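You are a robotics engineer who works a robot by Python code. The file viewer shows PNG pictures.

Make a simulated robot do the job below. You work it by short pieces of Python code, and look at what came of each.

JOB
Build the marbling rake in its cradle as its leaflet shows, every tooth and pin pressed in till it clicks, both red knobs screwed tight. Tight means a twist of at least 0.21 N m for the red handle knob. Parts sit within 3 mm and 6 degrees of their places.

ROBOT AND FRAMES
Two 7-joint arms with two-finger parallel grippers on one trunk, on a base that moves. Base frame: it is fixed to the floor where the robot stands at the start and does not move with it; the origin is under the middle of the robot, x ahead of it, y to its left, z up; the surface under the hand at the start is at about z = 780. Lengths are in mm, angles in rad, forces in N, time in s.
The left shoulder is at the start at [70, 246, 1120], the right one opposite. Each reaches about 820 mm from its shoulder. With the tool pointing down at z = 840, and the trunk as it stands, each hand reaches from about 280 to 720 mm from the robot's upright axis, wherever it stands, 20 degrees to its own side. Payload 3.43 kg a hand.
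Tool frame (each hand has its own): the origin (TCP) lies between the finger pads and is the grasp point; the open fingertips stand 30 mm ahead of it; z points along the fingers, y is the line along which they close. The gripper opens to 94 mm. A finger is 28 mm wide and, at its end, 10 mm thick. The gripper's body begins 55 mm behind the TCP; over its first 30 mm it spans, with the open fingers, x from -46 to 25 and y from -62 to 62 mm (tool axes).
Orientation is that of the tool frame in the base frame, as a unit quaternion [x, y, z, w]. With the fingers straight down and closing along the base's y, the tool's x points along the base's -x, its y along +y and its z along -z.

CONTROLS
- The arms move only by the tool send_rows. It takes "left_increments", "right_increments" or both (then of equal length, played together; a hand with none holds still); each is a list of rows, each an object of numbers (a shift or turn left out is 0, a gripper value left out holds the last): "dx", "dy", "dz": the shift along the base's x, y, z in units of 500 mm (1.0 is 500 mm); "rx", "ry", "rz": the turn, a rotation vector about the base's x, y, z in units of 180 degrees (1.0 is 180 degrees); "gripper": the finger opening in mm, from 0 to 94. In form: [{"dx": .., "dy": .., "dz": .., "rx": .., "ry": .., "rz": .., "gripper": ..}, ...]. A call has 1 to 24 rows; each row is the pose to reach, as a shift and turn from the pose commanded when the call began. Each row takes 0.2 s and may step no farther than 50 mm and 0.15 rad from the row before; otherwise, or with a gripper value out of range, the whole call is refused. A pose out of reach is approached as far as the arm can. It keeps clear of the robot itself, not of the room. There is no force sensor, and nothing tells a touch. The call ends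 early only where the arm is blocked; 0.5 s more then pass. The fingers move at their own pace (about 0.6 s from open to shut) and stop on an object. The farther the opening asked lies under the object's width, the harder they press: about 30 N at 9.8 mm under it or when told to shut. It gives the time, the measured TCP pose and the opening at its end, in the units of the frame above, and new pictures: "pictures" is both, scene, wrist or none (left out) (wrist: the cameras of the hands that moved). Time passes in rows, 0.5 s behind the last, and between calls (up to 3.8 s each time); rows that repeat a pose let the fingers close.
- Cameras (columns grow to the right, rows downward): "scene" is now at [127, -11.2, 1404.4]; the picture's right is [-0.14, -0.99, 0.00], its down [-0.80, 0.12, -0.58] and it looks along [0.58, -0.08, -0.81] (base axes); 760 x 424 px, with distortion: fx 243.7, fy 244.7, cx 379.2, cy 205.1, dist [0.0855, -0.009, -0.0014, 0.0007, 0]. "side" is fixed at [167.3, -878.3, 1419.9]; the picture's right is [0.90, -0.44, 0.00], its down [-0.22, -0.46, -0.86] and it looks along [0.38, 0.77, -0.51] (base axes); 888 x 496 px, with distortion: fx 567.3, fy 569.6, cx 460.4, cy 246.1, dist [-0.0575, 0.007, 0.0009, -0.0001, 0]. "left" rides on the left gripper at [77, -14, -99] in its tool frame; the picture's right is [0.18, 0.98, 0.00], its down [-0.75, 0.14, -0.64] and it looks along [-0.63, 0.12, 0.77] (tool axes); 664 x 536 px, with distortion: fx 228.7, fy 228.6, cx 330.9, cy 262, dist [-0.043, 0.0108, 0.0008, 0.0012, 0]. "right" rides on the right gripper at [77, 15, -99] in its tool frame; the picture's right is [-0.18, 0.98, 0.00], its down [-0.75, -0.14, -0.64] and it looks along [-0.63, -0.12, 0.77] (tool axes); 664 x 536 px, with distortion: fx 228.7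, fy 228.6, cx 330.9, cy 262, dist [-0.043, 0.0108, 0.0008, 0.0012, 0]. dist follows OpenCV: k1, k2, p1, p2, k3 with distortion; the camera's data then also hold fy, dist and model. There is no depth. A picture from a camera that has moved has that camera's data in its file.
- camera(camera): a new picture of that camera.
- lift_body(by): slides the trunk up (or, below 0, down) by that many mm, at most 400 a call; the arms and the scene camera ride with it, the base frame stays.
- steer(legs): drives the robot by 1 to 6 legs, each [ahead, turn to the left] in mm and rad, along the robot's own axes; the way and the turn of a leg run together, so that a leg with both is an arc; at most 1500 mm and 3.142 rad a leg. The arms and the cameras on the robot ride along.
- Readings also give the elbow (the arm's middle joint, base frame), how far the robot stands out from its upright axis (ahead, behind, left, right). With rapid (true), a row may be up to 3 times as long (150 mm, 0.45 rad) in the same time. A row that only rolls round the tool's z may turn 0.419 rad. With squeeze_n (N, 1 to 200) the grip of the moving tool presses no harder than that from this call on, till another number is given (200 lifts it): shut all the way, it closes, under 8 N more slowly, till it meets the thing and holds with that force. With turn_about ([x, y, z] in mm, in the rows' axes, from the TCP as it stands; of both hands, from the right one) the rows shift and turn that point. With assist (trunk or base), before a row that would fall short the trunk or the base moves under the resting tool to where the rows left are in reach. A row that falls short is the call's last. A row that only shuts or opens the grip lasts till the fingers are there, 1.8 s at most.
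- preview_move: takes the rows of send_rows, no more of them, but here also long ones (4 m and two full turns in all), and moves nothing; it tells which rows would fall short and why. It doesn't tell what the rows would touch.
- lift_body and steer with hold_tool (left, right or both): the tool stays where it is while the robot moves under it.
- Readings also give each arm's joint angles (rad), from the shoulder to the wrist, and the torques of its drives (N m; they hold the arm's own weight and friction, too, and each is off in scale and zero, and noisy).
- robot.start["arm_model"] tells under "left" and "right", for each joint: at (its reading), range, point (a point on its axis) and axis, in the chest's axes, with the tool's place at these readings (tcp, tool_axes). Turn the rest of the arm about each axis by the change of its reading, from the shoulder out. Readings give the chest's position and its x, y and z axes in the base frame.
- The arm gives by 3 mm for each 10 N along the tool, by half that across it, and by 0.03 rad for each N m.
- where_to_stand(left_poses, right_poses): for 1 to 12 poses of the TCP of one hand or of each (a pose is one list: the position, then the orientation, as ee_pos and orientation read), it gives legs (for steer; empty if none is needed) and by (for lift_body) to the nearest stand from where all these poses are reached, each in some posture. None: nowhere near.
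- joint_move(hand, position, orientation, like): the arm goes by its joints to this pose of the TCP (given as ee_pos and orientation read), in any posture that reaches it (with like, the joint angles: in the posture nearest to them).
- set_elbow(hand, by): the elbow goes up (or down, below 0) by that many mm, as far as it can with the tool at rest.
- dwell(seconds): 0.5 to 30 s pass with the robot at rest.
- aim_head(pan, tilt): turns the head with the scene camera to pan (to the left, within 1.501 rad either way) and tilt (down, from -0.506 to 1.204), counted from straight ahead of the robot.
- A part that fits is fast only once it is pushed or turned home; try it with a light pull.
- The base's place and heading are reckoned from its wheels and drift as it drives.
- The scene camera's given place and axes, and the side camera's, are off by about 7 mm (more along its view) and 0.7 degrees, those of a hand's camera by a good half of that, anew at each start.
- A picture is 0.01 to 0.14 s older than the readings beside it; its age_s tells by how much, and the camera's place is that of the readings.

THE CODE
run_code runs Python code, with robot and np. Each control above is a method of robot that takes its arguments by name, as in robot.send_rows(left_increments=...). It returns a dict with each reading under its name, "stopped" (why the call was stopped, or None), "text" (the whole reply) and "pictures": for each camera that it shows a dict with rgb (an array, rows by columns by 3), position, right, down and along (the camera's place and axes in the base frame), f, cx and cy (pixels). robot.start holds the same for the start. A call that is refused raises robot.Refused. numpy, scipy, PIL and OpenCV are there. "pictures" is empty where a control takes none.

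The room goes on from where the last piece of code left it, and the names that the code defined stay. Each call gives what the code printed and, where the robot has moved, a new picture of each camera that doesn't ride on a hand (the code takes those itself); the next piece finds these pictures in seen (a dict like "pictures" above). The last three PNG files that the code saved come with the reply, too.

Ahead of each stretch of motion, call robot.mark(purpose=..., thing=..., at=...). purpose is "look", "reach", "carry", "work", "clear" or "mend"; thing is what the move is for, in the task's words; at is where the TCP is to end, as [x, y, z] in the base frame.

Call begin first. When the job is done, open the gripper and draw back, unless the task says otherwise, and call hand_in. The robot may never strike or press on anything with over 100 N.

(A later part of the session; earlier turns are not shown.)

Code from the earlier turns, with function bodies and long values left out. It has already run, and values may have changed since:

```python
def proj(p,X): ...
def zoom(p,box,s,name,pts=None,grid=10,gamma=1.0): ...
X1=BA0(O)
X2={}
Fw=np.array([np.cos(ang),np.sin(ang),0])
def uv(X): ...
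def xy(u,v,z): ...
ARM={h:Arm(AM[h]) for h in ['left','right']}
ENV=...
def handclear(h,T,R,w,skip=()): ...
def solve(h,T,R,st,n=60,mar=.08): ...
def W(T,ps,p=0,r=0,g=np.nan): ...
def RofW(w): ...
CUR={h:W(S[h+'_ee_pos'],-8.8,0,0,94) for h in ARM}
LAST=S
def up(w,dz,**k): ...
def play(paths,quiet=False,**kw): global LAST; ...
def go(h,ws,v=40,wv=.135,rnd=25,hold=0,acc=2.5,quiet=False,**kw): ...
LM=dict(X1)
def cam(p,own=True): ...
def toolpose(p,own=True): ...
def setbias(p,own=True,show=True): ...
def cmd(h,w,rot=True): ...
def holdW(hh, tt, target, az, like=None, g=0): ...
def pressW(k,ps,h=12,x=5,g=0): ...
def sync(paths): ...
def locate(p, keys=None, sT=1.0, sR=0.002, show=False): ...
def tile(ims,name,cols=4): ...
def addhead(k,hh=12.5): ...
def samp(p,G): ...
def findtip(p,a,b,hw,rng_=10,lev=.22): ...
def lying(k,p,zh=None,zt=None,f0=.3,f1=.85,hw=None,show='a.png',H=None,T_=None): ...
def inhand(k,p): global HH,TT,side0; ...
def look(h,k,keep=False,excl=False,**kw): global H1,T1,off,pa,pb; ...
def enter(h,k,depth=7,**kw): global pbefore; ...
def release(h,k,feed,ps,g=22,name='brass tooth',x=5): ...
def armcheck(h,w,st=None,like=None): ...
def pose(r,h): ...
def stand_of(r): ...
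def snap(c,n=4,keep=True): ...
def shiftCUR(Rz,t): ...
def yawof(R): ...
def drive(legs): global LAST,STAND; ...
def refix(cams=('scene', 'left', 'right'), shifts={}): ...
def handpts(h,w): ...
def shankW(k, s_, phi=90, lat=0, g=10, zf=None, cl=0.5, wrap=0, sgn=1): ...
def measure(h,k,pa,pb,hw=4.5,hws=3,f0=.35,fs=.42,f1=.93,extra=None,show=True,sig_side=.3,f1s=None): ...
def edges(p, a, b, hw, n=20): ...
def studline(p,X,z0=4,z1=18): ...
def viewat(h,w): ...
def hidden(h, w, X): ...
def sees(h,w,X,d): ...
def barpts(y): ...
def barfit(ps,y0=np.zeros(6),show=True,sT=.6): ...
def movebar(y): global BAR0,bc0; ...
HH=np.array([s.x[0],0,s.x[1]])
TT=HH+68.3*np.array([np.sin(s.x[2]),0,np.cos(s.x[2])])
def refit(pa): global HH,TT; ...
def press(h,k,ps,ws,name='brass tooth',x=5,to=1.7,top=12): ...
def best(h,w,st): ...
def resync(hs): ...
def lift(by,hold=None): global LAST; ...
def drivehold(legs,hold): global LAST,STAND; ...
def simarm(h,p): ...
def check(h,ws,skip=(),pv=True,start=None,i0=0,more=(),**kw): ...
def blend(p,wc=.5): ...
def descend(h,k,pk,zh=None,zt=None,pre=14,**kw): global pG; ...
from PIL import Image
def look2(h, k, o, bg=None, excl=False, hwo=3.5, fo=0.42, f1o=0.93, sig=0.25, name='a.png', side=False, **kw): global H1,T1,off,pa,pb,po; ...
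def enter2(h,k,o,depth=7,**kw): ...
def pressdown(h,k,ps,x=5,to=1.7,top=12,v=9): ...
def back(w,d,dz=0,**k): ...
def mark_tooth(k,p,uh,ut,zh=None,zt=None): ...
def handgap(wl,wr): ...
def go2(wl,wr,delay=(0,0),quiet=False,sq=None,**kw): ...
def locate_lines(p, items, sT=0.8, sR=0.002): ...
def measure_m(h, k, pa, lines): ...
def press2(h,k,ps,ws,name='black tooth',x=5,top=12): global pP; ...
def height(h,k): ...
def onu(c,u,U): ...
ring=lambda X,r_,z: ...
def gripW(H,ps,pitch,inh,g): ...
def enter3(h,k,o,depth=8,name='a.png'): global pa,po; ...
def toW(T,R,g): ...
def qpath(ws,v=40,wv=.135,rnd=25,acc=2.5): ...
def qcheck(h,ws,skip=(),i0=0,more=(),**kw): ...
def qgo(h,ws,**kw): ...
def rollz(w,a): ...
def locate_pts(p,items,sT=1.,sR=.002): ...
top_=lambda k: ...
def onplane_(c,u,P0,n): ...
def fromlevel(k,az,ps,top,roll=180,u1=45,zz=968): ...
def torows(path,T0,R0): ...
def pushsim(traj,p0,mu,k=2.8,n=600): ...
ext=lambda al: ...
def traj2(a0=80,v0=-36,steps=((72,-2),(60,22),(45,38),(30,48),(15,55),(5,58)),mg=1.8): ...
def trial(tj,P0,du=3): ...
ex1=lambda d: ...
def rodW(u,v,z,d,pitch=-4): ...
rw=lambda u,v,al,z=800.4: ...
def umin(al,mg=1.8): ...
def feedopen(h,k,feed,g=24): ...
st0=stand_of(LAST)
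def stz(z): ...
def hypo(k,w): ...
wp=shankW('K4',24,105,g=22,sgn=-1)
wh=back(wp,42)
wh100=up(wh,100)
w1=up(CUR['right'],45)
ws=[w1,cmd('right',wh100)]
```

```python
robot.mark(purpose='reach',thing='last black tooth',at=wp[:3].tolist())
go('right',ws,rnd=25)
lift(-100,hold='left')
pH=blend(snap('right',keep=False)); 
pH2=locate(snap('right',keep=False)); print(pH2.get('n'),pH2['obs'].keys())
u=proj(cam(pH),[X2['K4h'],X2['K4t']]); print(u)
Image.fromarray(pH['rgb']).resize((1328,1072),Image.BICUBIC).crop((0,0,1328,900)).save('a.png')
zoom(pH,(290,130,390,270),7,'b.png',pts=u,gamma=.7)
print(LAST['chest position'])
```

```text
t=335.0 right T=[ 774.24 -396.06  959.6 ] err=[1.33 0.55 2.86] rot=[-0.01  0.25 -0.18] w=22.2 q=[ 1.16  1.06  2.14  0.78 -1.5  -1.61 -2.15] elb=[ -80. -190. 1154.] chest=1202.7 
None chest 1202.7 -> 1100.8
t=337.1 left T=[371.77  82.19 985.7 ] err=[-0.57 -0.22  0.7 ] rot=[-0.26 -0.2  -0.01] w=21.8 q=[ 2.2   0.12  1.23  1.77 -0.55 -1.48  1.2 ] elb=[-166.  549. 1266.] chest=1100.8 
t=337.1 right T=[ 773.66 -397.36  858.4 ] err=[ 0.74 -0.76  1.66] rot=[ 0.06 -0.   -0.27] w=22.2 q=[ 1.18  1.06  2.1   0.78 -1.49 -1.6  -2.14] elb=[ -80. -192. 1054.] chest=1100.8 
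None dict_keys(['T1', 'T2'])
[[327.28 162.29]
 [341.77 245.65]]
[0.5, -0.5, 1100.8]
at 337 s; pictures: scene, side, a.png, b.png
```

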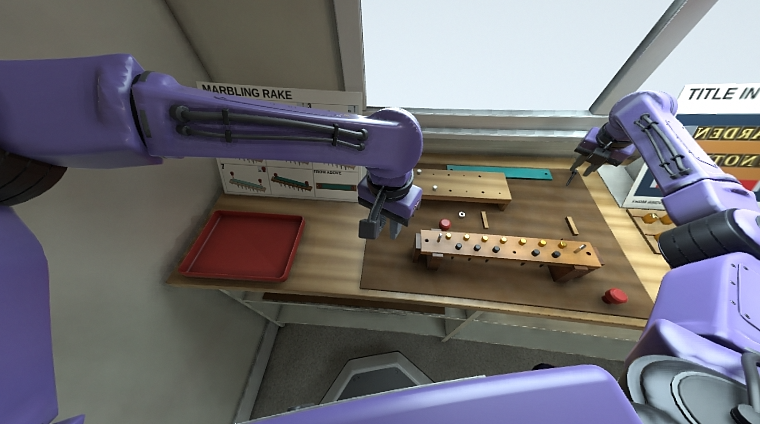

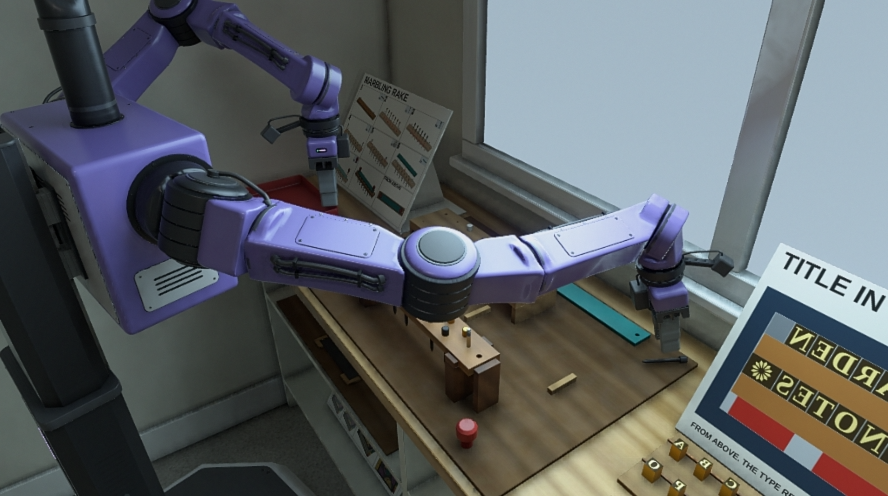

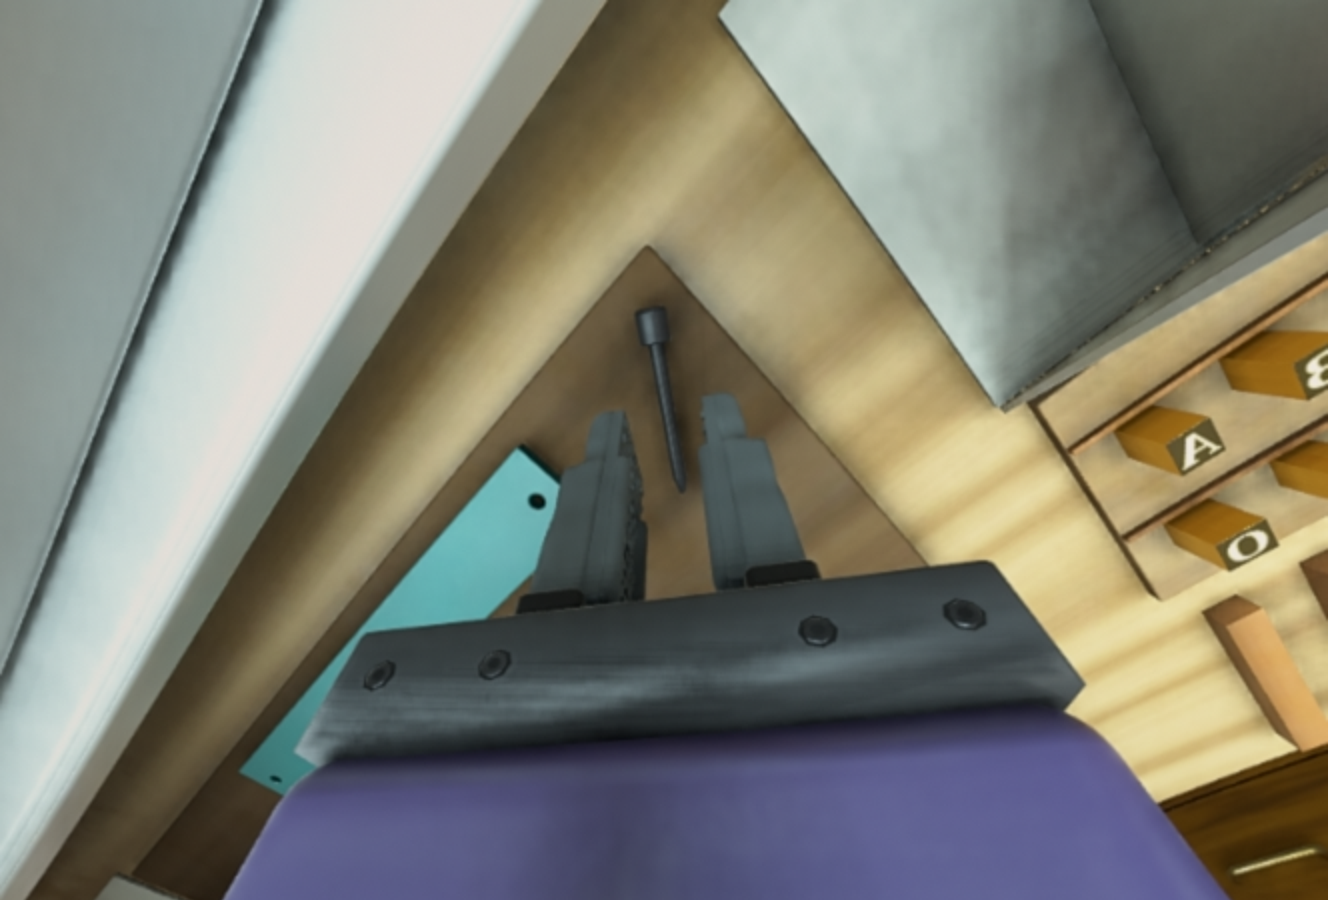

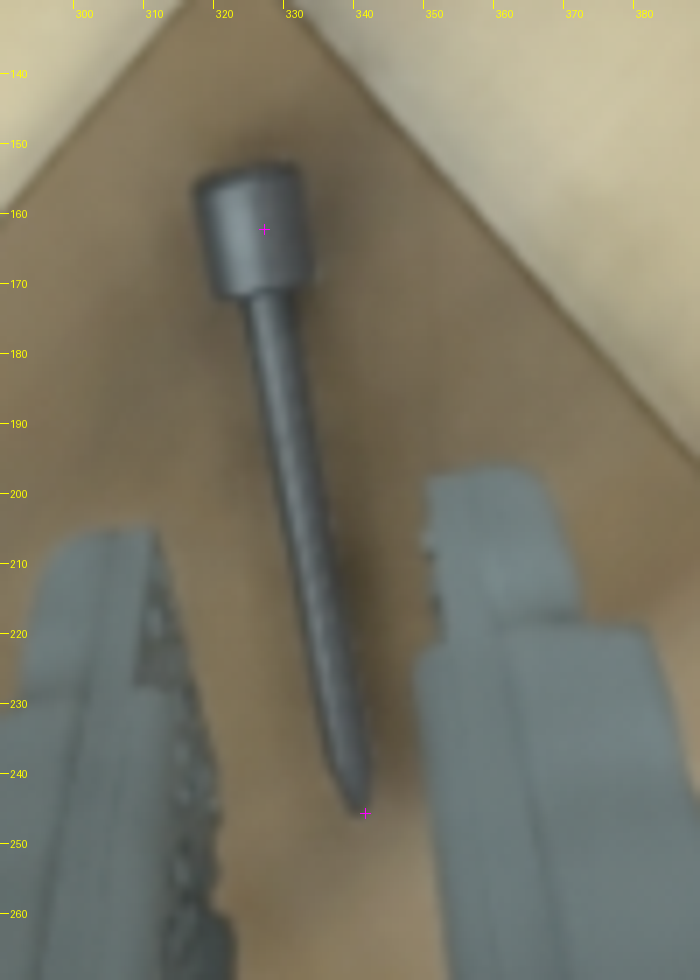

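```python
mark_tooth('K4',pH,(325.8,162.8),(341.0,246.6))
setbias(pH)
print('T2 pred',proj(cam(pH),LM['T2']),pH2['obs'], 'matFR',proj(cam(pH),LM['matFR']))
wp=shankW('K4',24,105,g=22,sgn=-1,cl=.8); c=cmd('right',wp)
if check('right',[c],v=20):
    go('right',[c],v=20,acc=2)
    pG=blend(snap('right',keep=False)); u=proj(cam(pG),[X2['K4h'],X2['K4t']])
    zoom(pG,(280,130,390,290),6,'a.png',pts=u,gamma=.7)
    pS=snap('side',keep=False); zoom(pS,(630,310,710,385),10,'b.png',gamma=.7)
```

```text
K4 head moved [0.36 1.14] tip [-0.48  1.14] length 68.6
bias [ 0.52 -0.38  1.88] [ 0.06 -0.   -0.27] true-reading [-0.22  0.38  0.22]
T2 pred [[266.82 250.25]] {'T1': array([137.34, 389.02]), 'T2': array([268.06, 250.31])} matFR [[324.55 123.4 ]]
5 rows; fingers 26.9 teal @4; body 20.3 frame @4 arm 65 q [ 1.16  0.97  2.09  0.6  -1.53 -1.47 -2.28] True OK
t=338.5 right T=[ 782.37 -398.77  821.3 ] err=[-0.36  0.87  3.28] rot=[ 0.02  0.14 -0.31] w=22.2 q=[ 1.18  0.96  2.07  0.58 -1.51 -1.48 -2.28] elb=[ -64. -170. 1041.] chest=1100.8
at 338 s; pictures: scene, side, a.png, b.png
```

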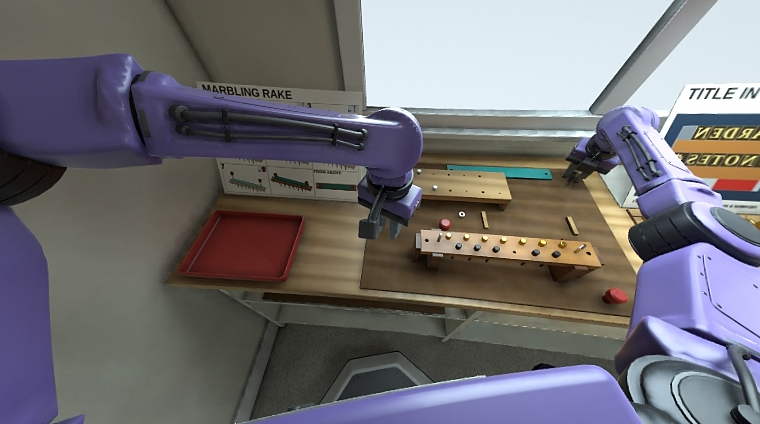

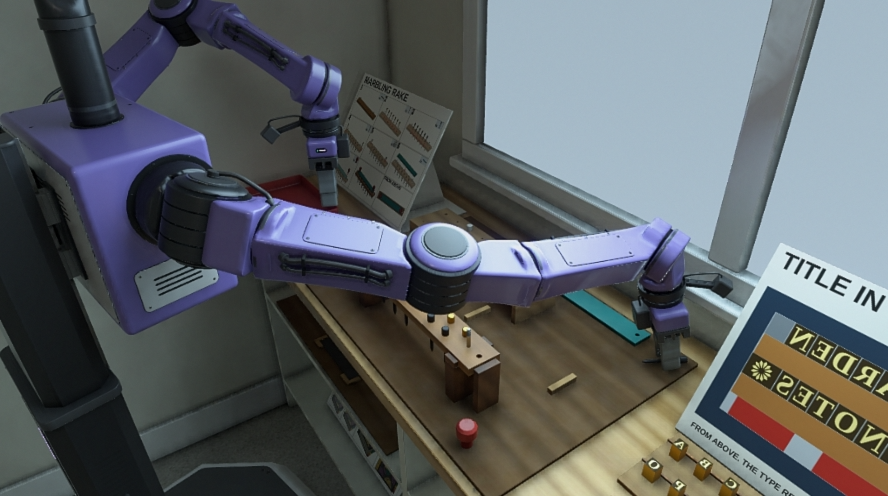

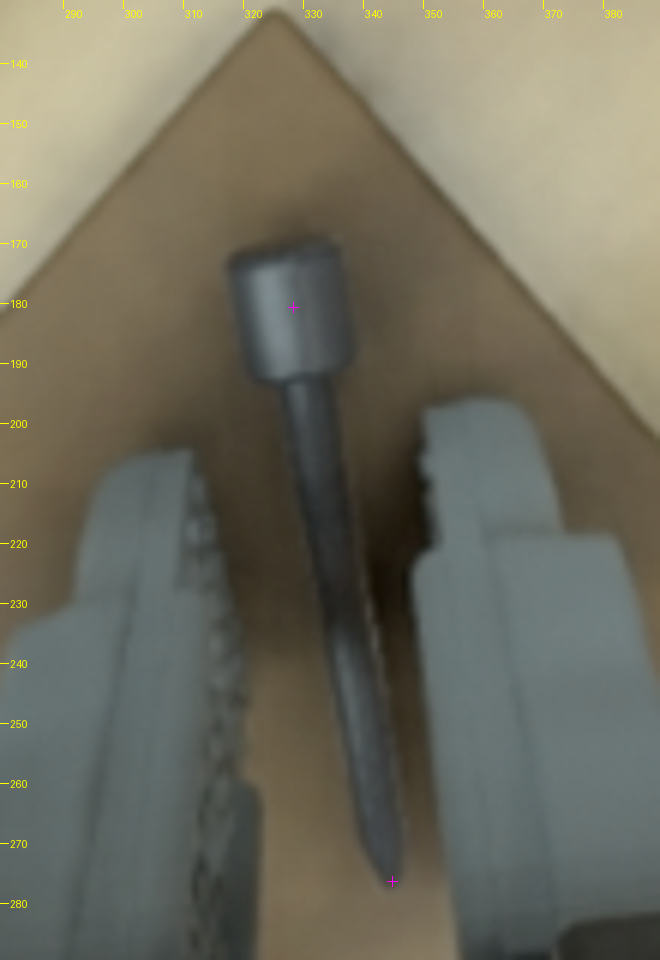

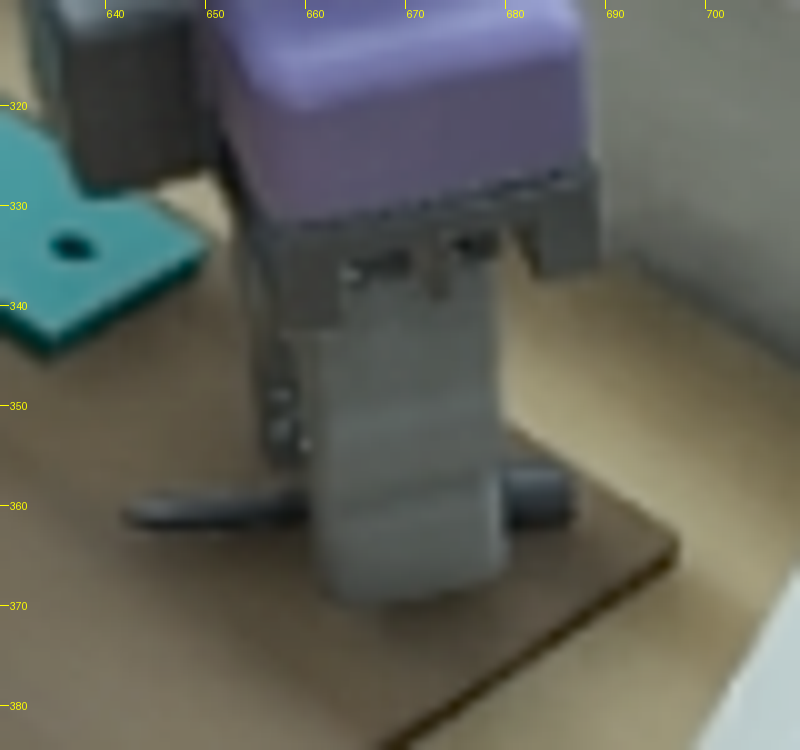

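```python
mark_tooth('K4',pG,(328,181.3),(344.8,277.5))
c=up(CUR['right'],-1.2); c2=c.copy(); c2[6]=0
play({'right':np.array([c,c2,c2,c2,c2])},squeeze_n=20)
pG=blend(snap('right',keep=False)); inhand('K4',pG); u=proj(cam(pG),[X2['K4h'],X2['K4t']])
zoom(pG,(280,130,390,290),6,'a.png',pts=u,gamma=.7)
```

```text
K4 head moved [-0.09  0.35] tip [-0.7   0.54] length 68.6
t=340.1 right T=[ 782.47 -398.47  821.3 ] err=[-0.26  1.17  4.48] rot=[ 0.22  0.12 -0.03] w=4.7 q=[ 1.18  0.96  2.07  0.58 -1.51 -1.47 -2.29] elb=[ -64. -170. 1041.] chest=1100.8 
in hand [24.13  0.   35.47] [-42.26   0.    20.76] angle -102.48911884170417
at 340 s; pictures: scene, side, a.png
```

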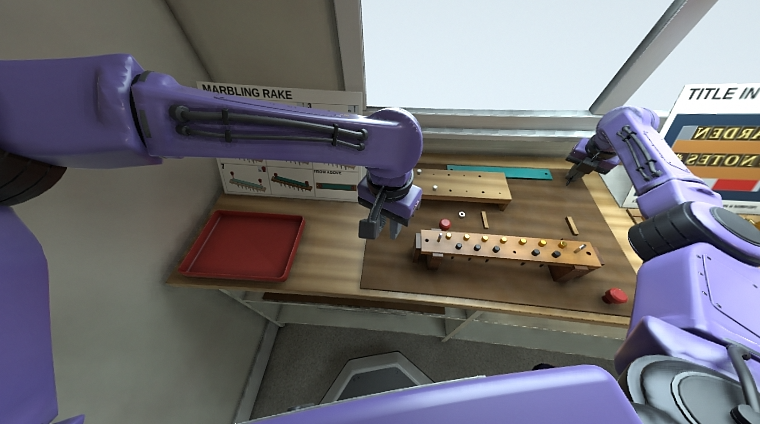

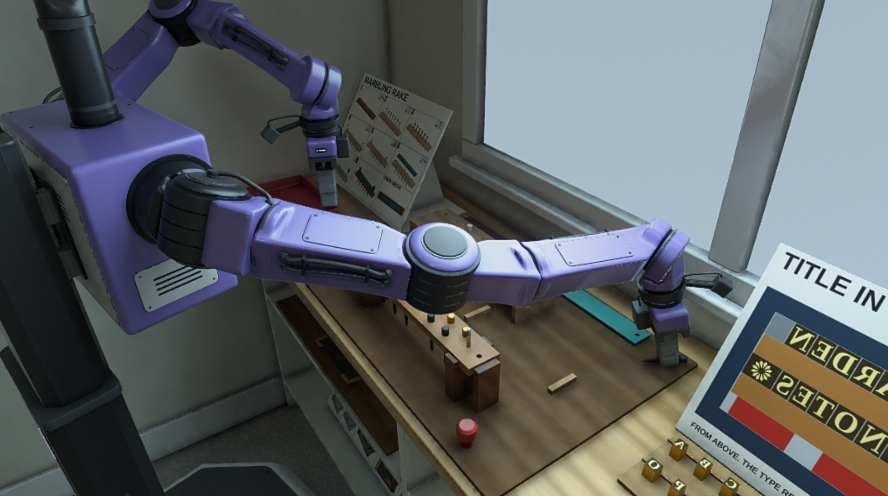

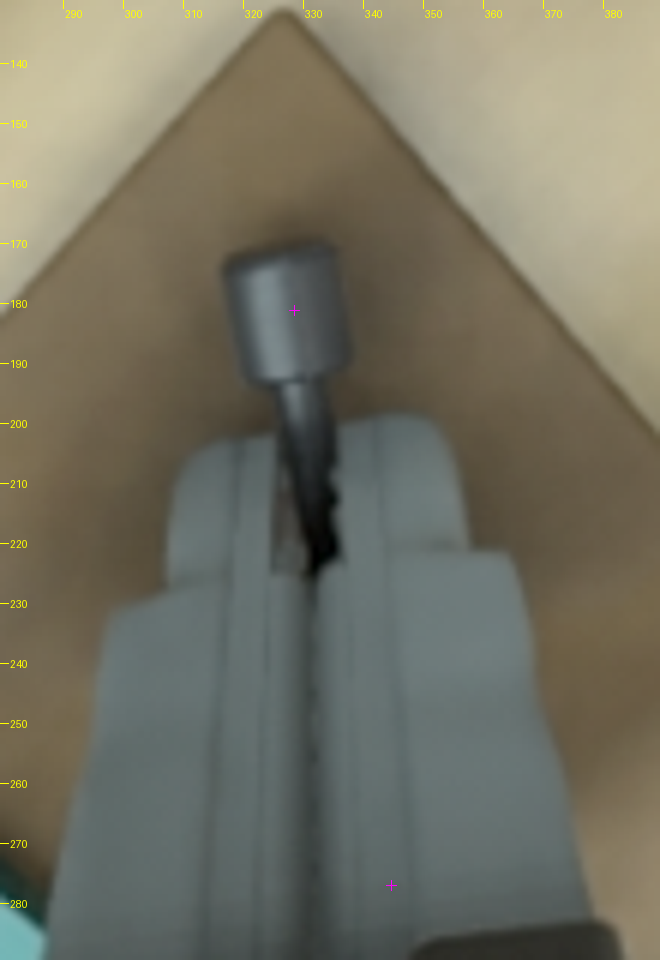

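```python
pG=blend(snap('right',keep=False),.2); inhand('K4',pG)
az=22
wt=holdW(HH,TT,LM['L4']+[0,0,9],az); print(wt,uv(wt[:3]))
w0=CUR['right'].copy()
ws=[up(back(w0,25),25),W(xy(200,-200,940),165,-55,0,0),W(xy(30,-50,965),195,-95,0,0),cmd('right',up(wt,16)),cmd('right',wt)]
check('right',ws,i0=2)
for dep in (8,16,20,24):
    wi=holdW(HH,TT,LM['L4']-[0,0,dep],az); print(dep,handclear('right',wi[:3],RofW(wi),6),handclear('right',wi[:3],RofW(wi),18))
```

```text
in hand [24.24  0.   36.23] [-42.15   0.    21.53] angle -102.48911884170417
[ 409.01 -206.12  916.91  202.   -102.49    0.      0.  ] [-37.9  -35.75 916.91]
19 rows; fingers 20.7 hL5 @18; body 20.3 stud2 @12 held [3, 25, 47, 50, 60, 74, 89, 100, 108, 111, 99, 92, 83, 69, 55, 32, 19, 13, 7] arm 64 q [ 1.65  2.54  0.71  2.48 -2.78  0.64 -2.97] False row 12, 13, 14, 15, 16 (row 12: joint 2, 4, 5 at its end (1 is at the shoulder); short by 25.0 mm and 0.087 rad; another post
8 ((np.float64(11.2), 'hL5'), (np.float64(38.4), 'bar')) ((np.float64(6.4), 'hL5'), (np.float64(38.4), 'bar'))
16 ((np.float64(7.9), 'bar'), (np.float64(38.4), 'bar')) ((np.float64(4.3), 'hL5'), (np.float64(38.4), 'bar'))
20 ((np.float64(4.2), 'bar'), (np.float64(37.1), 'mat')) ((np.float64(3.3), 'bar'), (np.float64(37.1), 'mat'))
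24 ((np.float64(0.2), 'bar'), (np.float64(33.2), 'mat')) ((np.float64(0.2), 'bar'), (np.float64(33.2), 'mat'))
at 340 s; pictures: scene, side
```

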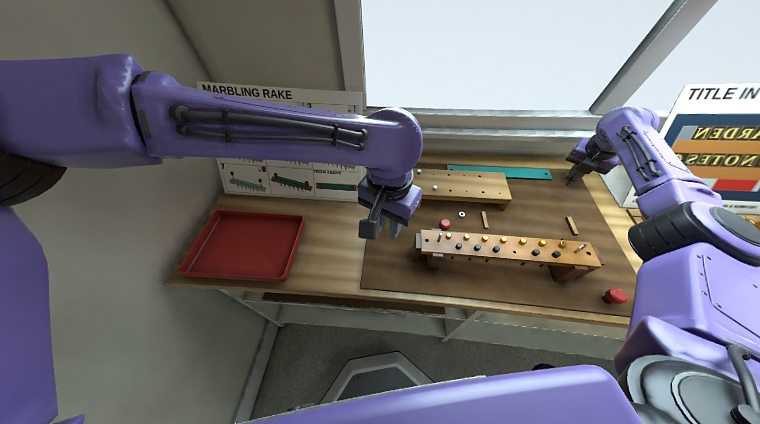

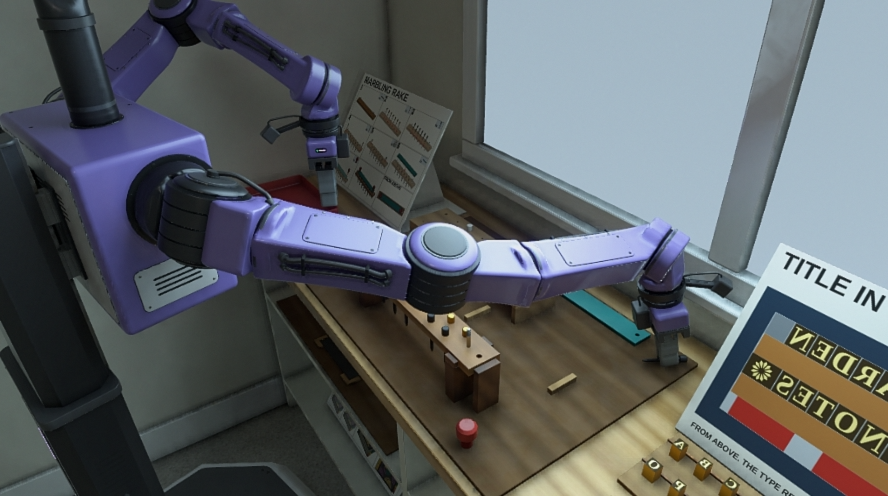

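```python
def ikz(h,w,zs=(1200,1170,1140,1100,1070)):
    row=[]
    for z in zs:
        q,d=solve(h,w[:3],RofW(w),stz(z),30,mar=.05); row.append((z,len(q),round(float(np.abs(q[:,3]).mean()),2) if len(q) else None))
    return row
for ps in (90,-90):
    w=W(xy(303,-85,818),ps,0,0,70); print('teal',ps,handclear('right',w[:3],RofW(w),70,('teal',)),ikz('right',w))
w=W(xy(285,115.6,819),0,0,0,28); print('SP2',ikz('right',w))
w=W(xy(240.7,179.8,880+60),0,0,0,28); print('W2 up',ikz('right',w))
for az in (22,28,34):
    wt=holdW(HH,TT,LM['L4']+[0,0,9],az); print(az,ikz('right',up(wt,16)))
    wi=holdW(HH,TT,LM['L4']-[0,0,18],az); print('   ',handclear('right',wi[:3],RofW(wi),6),handclear('right',wi[:3],RofW(wi),18))
print('press',ikz('right',pressW('L4',60,40)),ikz('right',pressW('L4',60,12)))
```

```text
teal 90 ((np.float64(3.0), 'rack'), (np.float64(6.0), 'sill')) [(1200, 22, 0.33), (1170, 21, 0.55), (1140, 18, 0.66), (1100, 22, 0.75), (1070, 14, 0.8)]
teal -90 ((np.float64(3.0), 'rack'), (np.float64(6.0), 'sill')) [(1200, 12, 0.33), (1170, 19, 0.55), (1140, 19, 0.66), (1100, 17, 0.75), (1070, 12, 0.8)]
SP2 [(1200, 15, 0.64), (1170, 16, 0.75), (1140, 14, 0.83), (1100, 11, 0.9), (1070, 12, 0.94)]
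W2 up [(1200, 9, 1.14), (1170, 12, 1.16), (1140, 11, 1.17), (1100, 15, 1.16), (1070, 12, 1.15)]
22 [(1200, 15, 2.21), (1170, 7, 2.31), (1140, 12, 2.41), (1100, 0, None), (1070, 0, None)]
    ((np.float64(6.2), 'bar'), (np.float64(38.4), 'bar')) ((np.float64(4.3), 'hL5'), (np.float64(38.4), 'bar'))
28 [(1200, 12, 2.17), (1170, 16, 2.27), (1140, 7, 2.37), (1100, 0, None), (1070, 0, None)]
    ((np.float64(4.8), 'bar'), (np.float64(30.2), 'bar')) ((np.float64(2.6), 'hL5'), (np.float64(30.2), 'bar'))
34 [(1200, 12, 2.13), (1170, 13, 2.23), (1140, 20, 2.32), (1100, 16, 2.43), (1070, 0, None)]
    ((np.float64(4.4), 'bar'), (np.float64(21.5), 'bar')) ((np.float64(0.2), 'hL5'), (np.float64(21.5), 'bar'))
press [(1200, 17, 2.39), (1170, 22, 2.41), (1140, 24, 2.42), (1100, 14, 2.41), (1070, 13, 2.4)] [(1200, 17, 2.36), (1170, 21, 2.39), (1140, 24, 2.41), (1100, 16, 2.42), (1070, 16, 2.41)]
at 340 s; pictures: none, as the robot has not moved
```

```python
for dz in (0,20,35,50):
    w=up(CUR['right'],dz+2); print(handclear('right',w[:3],RofW(w),6))
robot.mark(purpose='carry',thing='last black tooth to its hole',at=holdW(HH,TT,LM['L4']+[0,0,9],24)[:3].tolist())
lift(50,hold='left')
p1=snap('right',keep=False); zoom(p1,(280,130,390,290),4,'a.png',gamma=.7)
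az=24
wt=holdW(HH,TT,LM['L4']+[0,0,9],az)
ws=[W(xy(215,-215,925),170,-50,0,0),W(xy(60,-70,955),205,-95,0,0),cmd('right',up(wt,20)),cmd('right',wt)]
check('right',ws,i0=1)
```

```text
((np.float64(33.5), 'teal'), (np.float64(20.3), 'frame'))
((np.float64(41.0), 'teal'), (np.float64(20.3), 'frame'))
((np.float64(38.8), 'sill'), (np.float64(20.3), 'frame'))
((np.float64(35.5), 'sill'), (np.float64(20.3), 'frame'))
None chest 1100.8 -> 1150.5
t=341.6 left T=[372.09  80.79 985.  ] err=[-0.26 -1.62  0.  ] rot=[-0.24 -0.08  0.1 ] w=21.8 q=[ 2.12  0.09  1.18  1.8  -0.68 -1.38  1.21] elb=[-151.  544. 1291.] chest=1150.5 
t=341.6 right T=[ 782.39 -400.37  868.5 ] err=[-0.34 -0.73  1.68] rot=[ 0.24  0.23 -0.04] w=4.7 q=[ 1.16  0.96  2.1   0.59 -1.53 -1.48 -2.28] elb=[ -63. -170. 1090.] chest=1150.5 
19 rows; fingers 20.2 hL5 @18; body 2.2 stud2 @13 held [43, 42, 46, 56, 69, 83, 91, 95, 99, 99, 87, 81, 85, 73, 53, 24, 19, 13, 7] arm 48 q [ 1.78  2.54  0.55  2.35 -2.83  0.67 -2.97] False row 15, 16, 17 (row 15: joint 2, 7 at its end (1 is at the shoulder); short by 11.0 mm and 0.017 rad; another posture of the
at 342 s; pictures: scene, side, a.png
```

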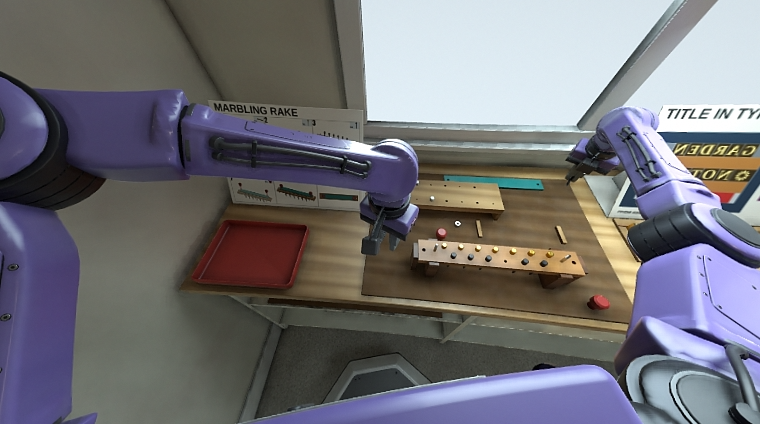

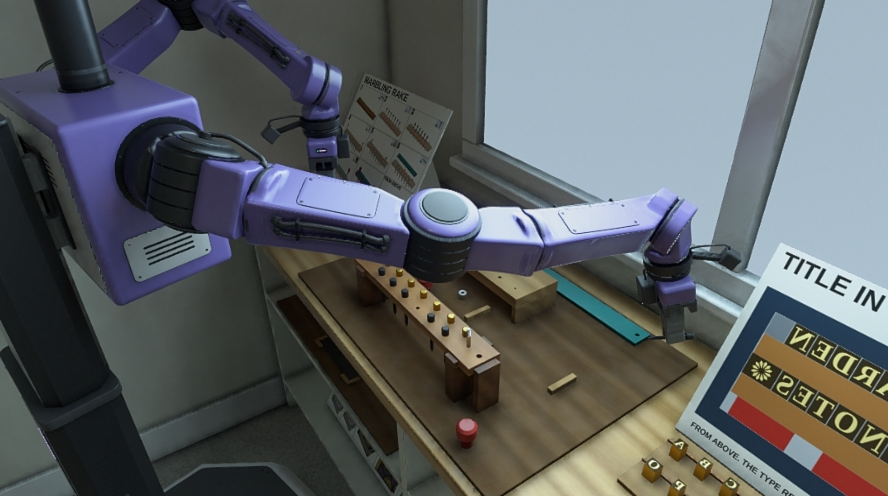

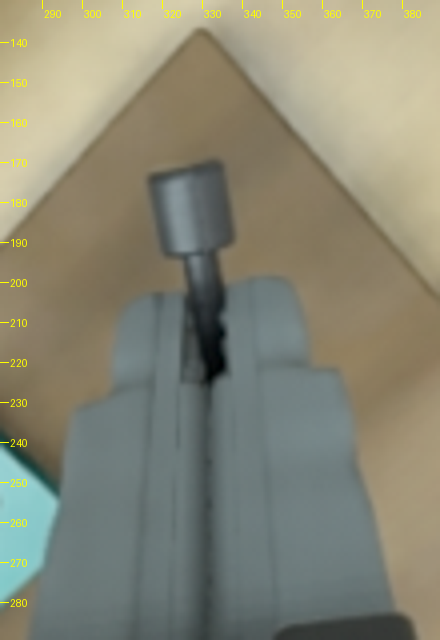

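```python
print(ARM['right'].rng.T)
for az in (24,30,36):
    wt=holdW(HH,TT,LM['L4']+[0,0,9],az); q,d=solve('right',wt[:3],RofW(wt),stand_of(LAST),40,mar=.03); o=np.lexsort((q[:,2],np.sign(q[:,5])))
    print(az); print(np.c_[q,d][o][::2].round(2))
```

```text
[[-1.15 -0.4  -2.57  0.03 -2.86 -2.86 -3.  ]
 [ 2.97  2.57  2.57  2.51  2.86  2.86  3.  ]]
24
[[-0.89 -0.33 -2.53  2.31 -0.59 -1.09  1.5   1.67]
 [ 2.7   1.37 -1.    2.31  2.1  -1.97  0.1  78.94]
 [ 1.78  2.52  0.35  2.31  0.85 -0.91  0.2  78.94]
 [-0.89 -0.32 -2.54  2.31  1.97  1.08 -2.24  2.79]
 [-0.89 -0.33 -2.53  2.31  1.96  1.09 -2.24  2.23]
 [ 2.92  1.39 -1.2   2.31 -2.33  1.92  1.98 79.03]
 [ 0.76  1.76  1.03  2.31 -2.33  1.71  2.1  79.04]
 [-0.56  1.78  2.25  2.31 -2.34  2.01  1.92 79.03]]
30
[[ -0.89  -0.2   -2.52   2.27  -0.52  -1.13   1.53  16.64]
 [  2.36   1.25  -0.71   2.27   2.17  -2.1    0.24  71.96]
 [  1.77   2.49   0.41   2.27   0.75  -0.94   0.37  71.97]
 [  0.76   1.8    1.05   2.27   1.72  -1.63   0.09  71.96]
 [ -0.16   1.78   1.89   2.27   1.94  -1.86   0.14  71.96]
 [ -0.53   1.83   2.22   2.27   2.05  -1.97   0.19  71.96]
 [ -0.72   1.87   2.38   2.27   2.14  -2.06   0.23  71.96]
 [ -0.76  -0.37  -2.41   2.27   1.76   1.31  -2.15 -15.24]]
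36
[[ -0.93  -0.04  -2.53   2.22  -0.41  -1.14   1.52  44.99]
 [ -0.91  -0.06  -2.52   2.22  -0.43  -1.16   1.55  39.01]
 [  2.44   1.23  -0.78   2.22   2.05  -2.04   0.3   64.22]
 [  2.06   1.01  -0.53   2.22   2.46  -2.43   0.52  64.23]
 [  0.9    1.85   0.97   2.22   1.55  -1.53   0.19  64.21]
 [  0.39   1.8    1.42   2.22   1.7   -1.68   0.2   64.21]
 [ -0.14   1.81   1.89   2.22   1.83  -1.81   0.22  64.22]
 [ -0.94   2.02   2.54   2.22   2.25  -2.23   0.39  64.22]
 [ -0.66  -0.35  -2.33   2.22   1.64   1.49  -2.11 -17.91]
 [ -0.63  -0.37  -2.31   2.22   1.6    1.52  -2.11 -19.68]
 [  2.62   1.28  -0.92   2.22  -2.44   1.94   2.14  64.32]
 [  0.96   1.86   0.92   2.22  -2.5    1.51   2.45  64.34]
 [ -0.62   1.88   2.3    2.22  -2.45   1.99   2.11  64.32]
 [ -0.94   2.02   2.54   2.22  -2.49   2.23   1.94  64.31]]
at 342 s; pictures: none, as the robot has not moved
```

```python
az=25
wt=holdW(HH,TT,LM['L4']+[0,0,9],az)
def lv(u,v,z,ps,p,g=0): return W(xy(u,v,z),ps+180,-p,0,g)
C={}
for nm,(a,b,c) in dict(a=((250,-190,930,20,45),(170,-70,975,45,92),(40,-40,968,32,102)),
                       b=((250,-190,930,30,45),(170,-60,980,55,92),(40,-40,968,35,102)),
                       c=((260,-200,930,10,55),(190,-90,975,30,100),(40,-40,968,28,102)),
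                       d=((265,-210,930,0,60),(210,-110,985,20,108),(40,-40,972,25,104))).items():
    C[nm]=[lv(*a),lv(*b),lv(*c),cmd('right',up(wt,22)),cmd('right',wt)]
    print(nm,end=' '); check('right',C[nm],i0=1)
```

```text
a 24 rows; fingers 20.0 hL5 @23; body 8.3 stud2 @17 held [42, 39, 35, 34, 36, 41, 46, 53, 62, 75, 91, 95, 86, 79, 79, 85, 89, 92, 93, 65, 37, 24, 14, 7] arm 8 q [ 1.77  2.54  0.56  2.35 -2.83  0.67 -2.97] False row 8, 9, 10, 11, 12, 13, 14, 15, 16, 17, 18, 20, 21 (row 8: joint 7 at its end (1 is at the shoulder); short by 14.0 mm and 
b 25 rows; fingers 20.0 hL5 @24; body 11.9 stud2 @18 held [42, 39, 36, 34, 34, 38, 43, 48, 55, 64, 76, 93, 94, 85, 79, 80, 89, 94, 95, 94, 66, 37, 24, 14, 7] arm 12 q [ 1.77  2.54  0.56  2.35 -2.83  0.67 -2.97] False row 8, 9, 10, 11, 12, 13, 14, 15, 16, 17, 18, 19, 20, 21, 22, 23 (row 8: joint 7 at its end (1 is at the shoulder); short by 
c 24 rows; fingers 20.0 hL5 @23; body -13.2 stud2 @16 held [42, 38, 32, 30, 31, 34, 39, 47, 57, 71, 88, 102, 93, 88, 88, 92, 92, 93, 94, 65, 37, 24, 14, 7] arm -13 q [ 1.77  2.54  0.56  2.35 -2.83  0.67 -2.97] False row 19, 20, 21 (row 19: joint 2, 5, 7 at its end (1 is at the shoulder); short by 8.0 mm and 0.0 rad; another posture of the 
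d 24 rows; fingers 20.0 hL5 @23; body -25.6 stud2 @16 held [42, 37, 31, 28, 30, 33, 40, 50, 63, 78, 89, 99, 108, 107, 109, 108, 103, 101, 103, 71, 40, 25, 14, 7] arm -26 q [ 1.77  2.54  0.56  2.35 -2.83  0.67 -2.97] False row 20, 21, 22 (row 20: joint 2, 7 at its end (1 is at the shoulder); short by 39.0 mm and 0.017 rad; another posture of the
at 342 s; pictures: scene, side
```

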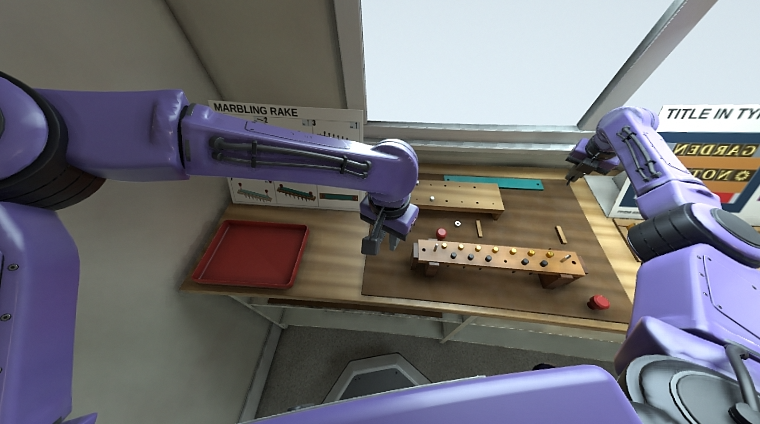

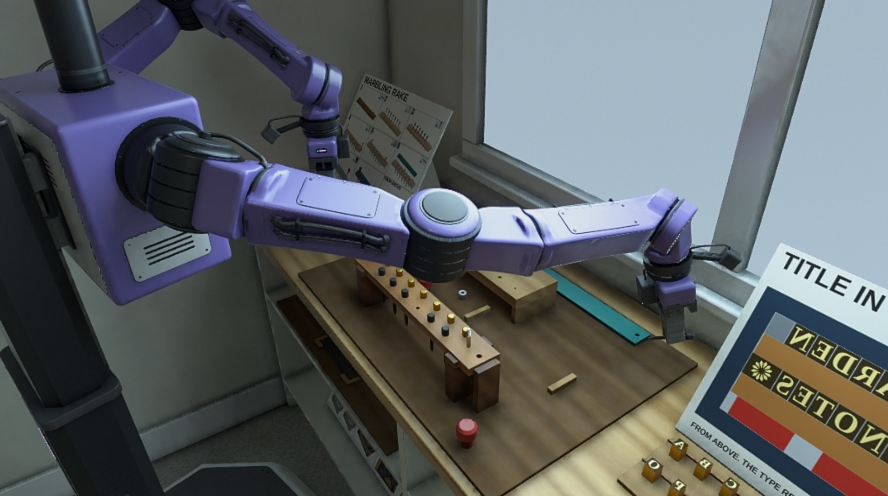

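```python
def dr(u,v,z,ps,p,r,g=0): return rollz(W(xy(u,v,z),ps,p,0,g),r)
C={}
C['a']=[dr(255,-225,925,0,22,265),dr(200,-150,965,40,40,375),dr(130,-85,985,55,68,460),dr(50,-48,980,42,92,520),dr(-20,-38,958,28,101,540),cmd('right',up(wt,20)),cmd('right',wt)]
C['b']=[dr(245,-225,925,0,22,265),dr(170,-150,965,40,35,375),dr(90,-75,985,58,58,455),dr(20,-45,975,42,85,518),cmd('right',up(wt,26)),cmd('right',wt)]
for nm in C: print(nm,end=' '); qcheck('right',C[nm],i0=1,wv=.145)
```

```text
a 41 rows; fingers 21.3 hL5 @40; body 24.3 card @2 held [43, 43, 45, 50, 57, 65, 74, 83, 92, 100, 106, 108, 111, 115, 117, 110, 104, 99, 95, 93, 93, 95, 99, 105, 112, 119, 125, 123, 119, 117, 115, 115, 106, 96, 85, 69, 51, 41, 28, 15, 7] arm 59 q [ 1.49  2.05  0.43  2.3   1.45 -1.32 -0.01] True gap 229.2 OK
b 41 rows; fingers 21.3 hL5 @40; body 24.3 card @2 held [43, 44, 47, 54, 62, 72, 83, 93, 101, 104, 106, 109, 112, 115, 118, 111, 105, 99, 95, 94, 96, 102, 104, 102, 100, 100, 100, 100, 101, 99, 91, 82, 73, 64, 56, 45, 35, 29, 27, 15, 7] arm 67 q [ 1.74  2.42  0.35  2.3   0.97 -0.98  0.15] True gap 226.4 OK
at 342 s; pictures: scene, side
```

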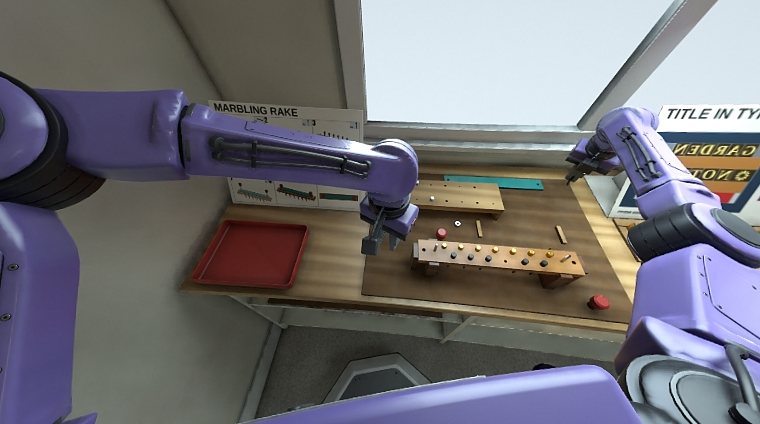

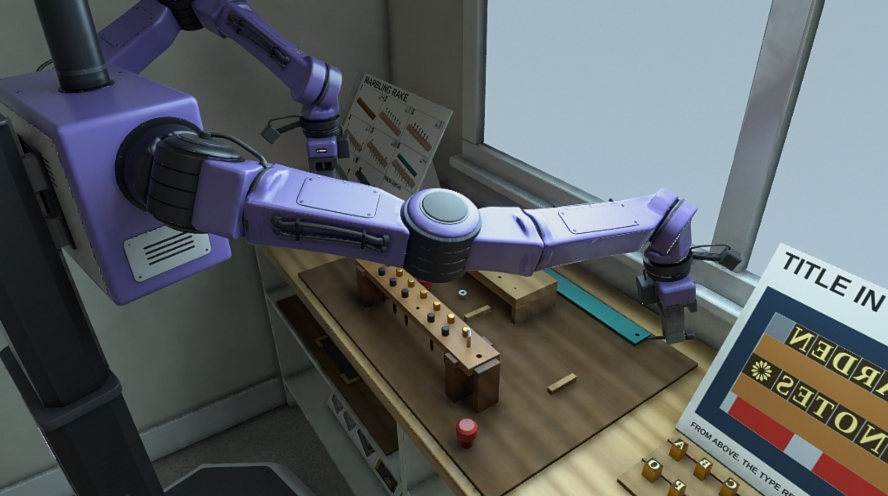

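```python
C['a'][0]=dr(245,-205,925,0,22,262)
if qcheck('right',C['a'],i0=1,wv=.145):
    qgo('right',C['a'],wv=.145)
    ks=[j for j in X1]
    pa=locate(snap('right',keep=False),ks); po=locate(snap('left',keep=False),ks); print(pa['obs'].keys(),po['obs'].keys())
    if pa.get('n',0)<4: pa=blend(pa)
    T,R=toolpose(pa); Hh,Tt=T+R@HH,T+R@TT; print('tip-hole',Tt-LM['L4'])
    u=proj(cam(po),[LM['L4'],Tt,Hh]); lo=(u.min(0)-22).astype(int); hi=(u.max(0)+22).astype(int); print(u)
    zoom(po,(lo[0],lo[1],hi[0],hi[1]),min(1000/(hi[1]-lo[1]),1300/(hi[0]-lo[0])),'a.png',pts=u,gamma=.8,grid=5)
    Image.fromarray(pa['rgb']).resize((1328,1072),Image.BICUBIC).crop((0,0,1328,900)).save('b.png')
```

```text
41 rows; fingers 21.3 hL5 @40; body 28.3 card @1 held [43, 44, 48, 55, 64, 75, 86, 95, 102, 104, 106, 109, 112, 115, 112, 107, 103, 99, 95, 93, 93, 95, 99, 105, 112, 119, 125, 123, 119, 117, 115, 115, 106, 95, 85, 69, 51, 41, 28, 15, 7] arm 59 q [ 1.5   2.05  0.43  2.3   1.45 -1.32 -0.01] True gap 229.2 OK
t=350.8 right T=[ 409.91 -206.84  915.9 ] err=[0.57 0.24 0.87] rot=[-0.07  0.24  0.24] w=4.7 q=[ 1.51  2.08  0.43  2.3   1.41 -1.28  0.01] elb=[-358. -276. 1132.] chest=1151.9 
dict_keys(['E2', 'F2', 'F3', 'F7', 'F8', 'T2']) dict_keys(['L4', 'E1'])
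tip-hole [ 0.37 -0.46  8.09]
[[113.48 255.19]
 [108.47 259.66]
 [ 56.58 304.59]]
at 351 s; pictures: scene, side, a.png, b.png
```

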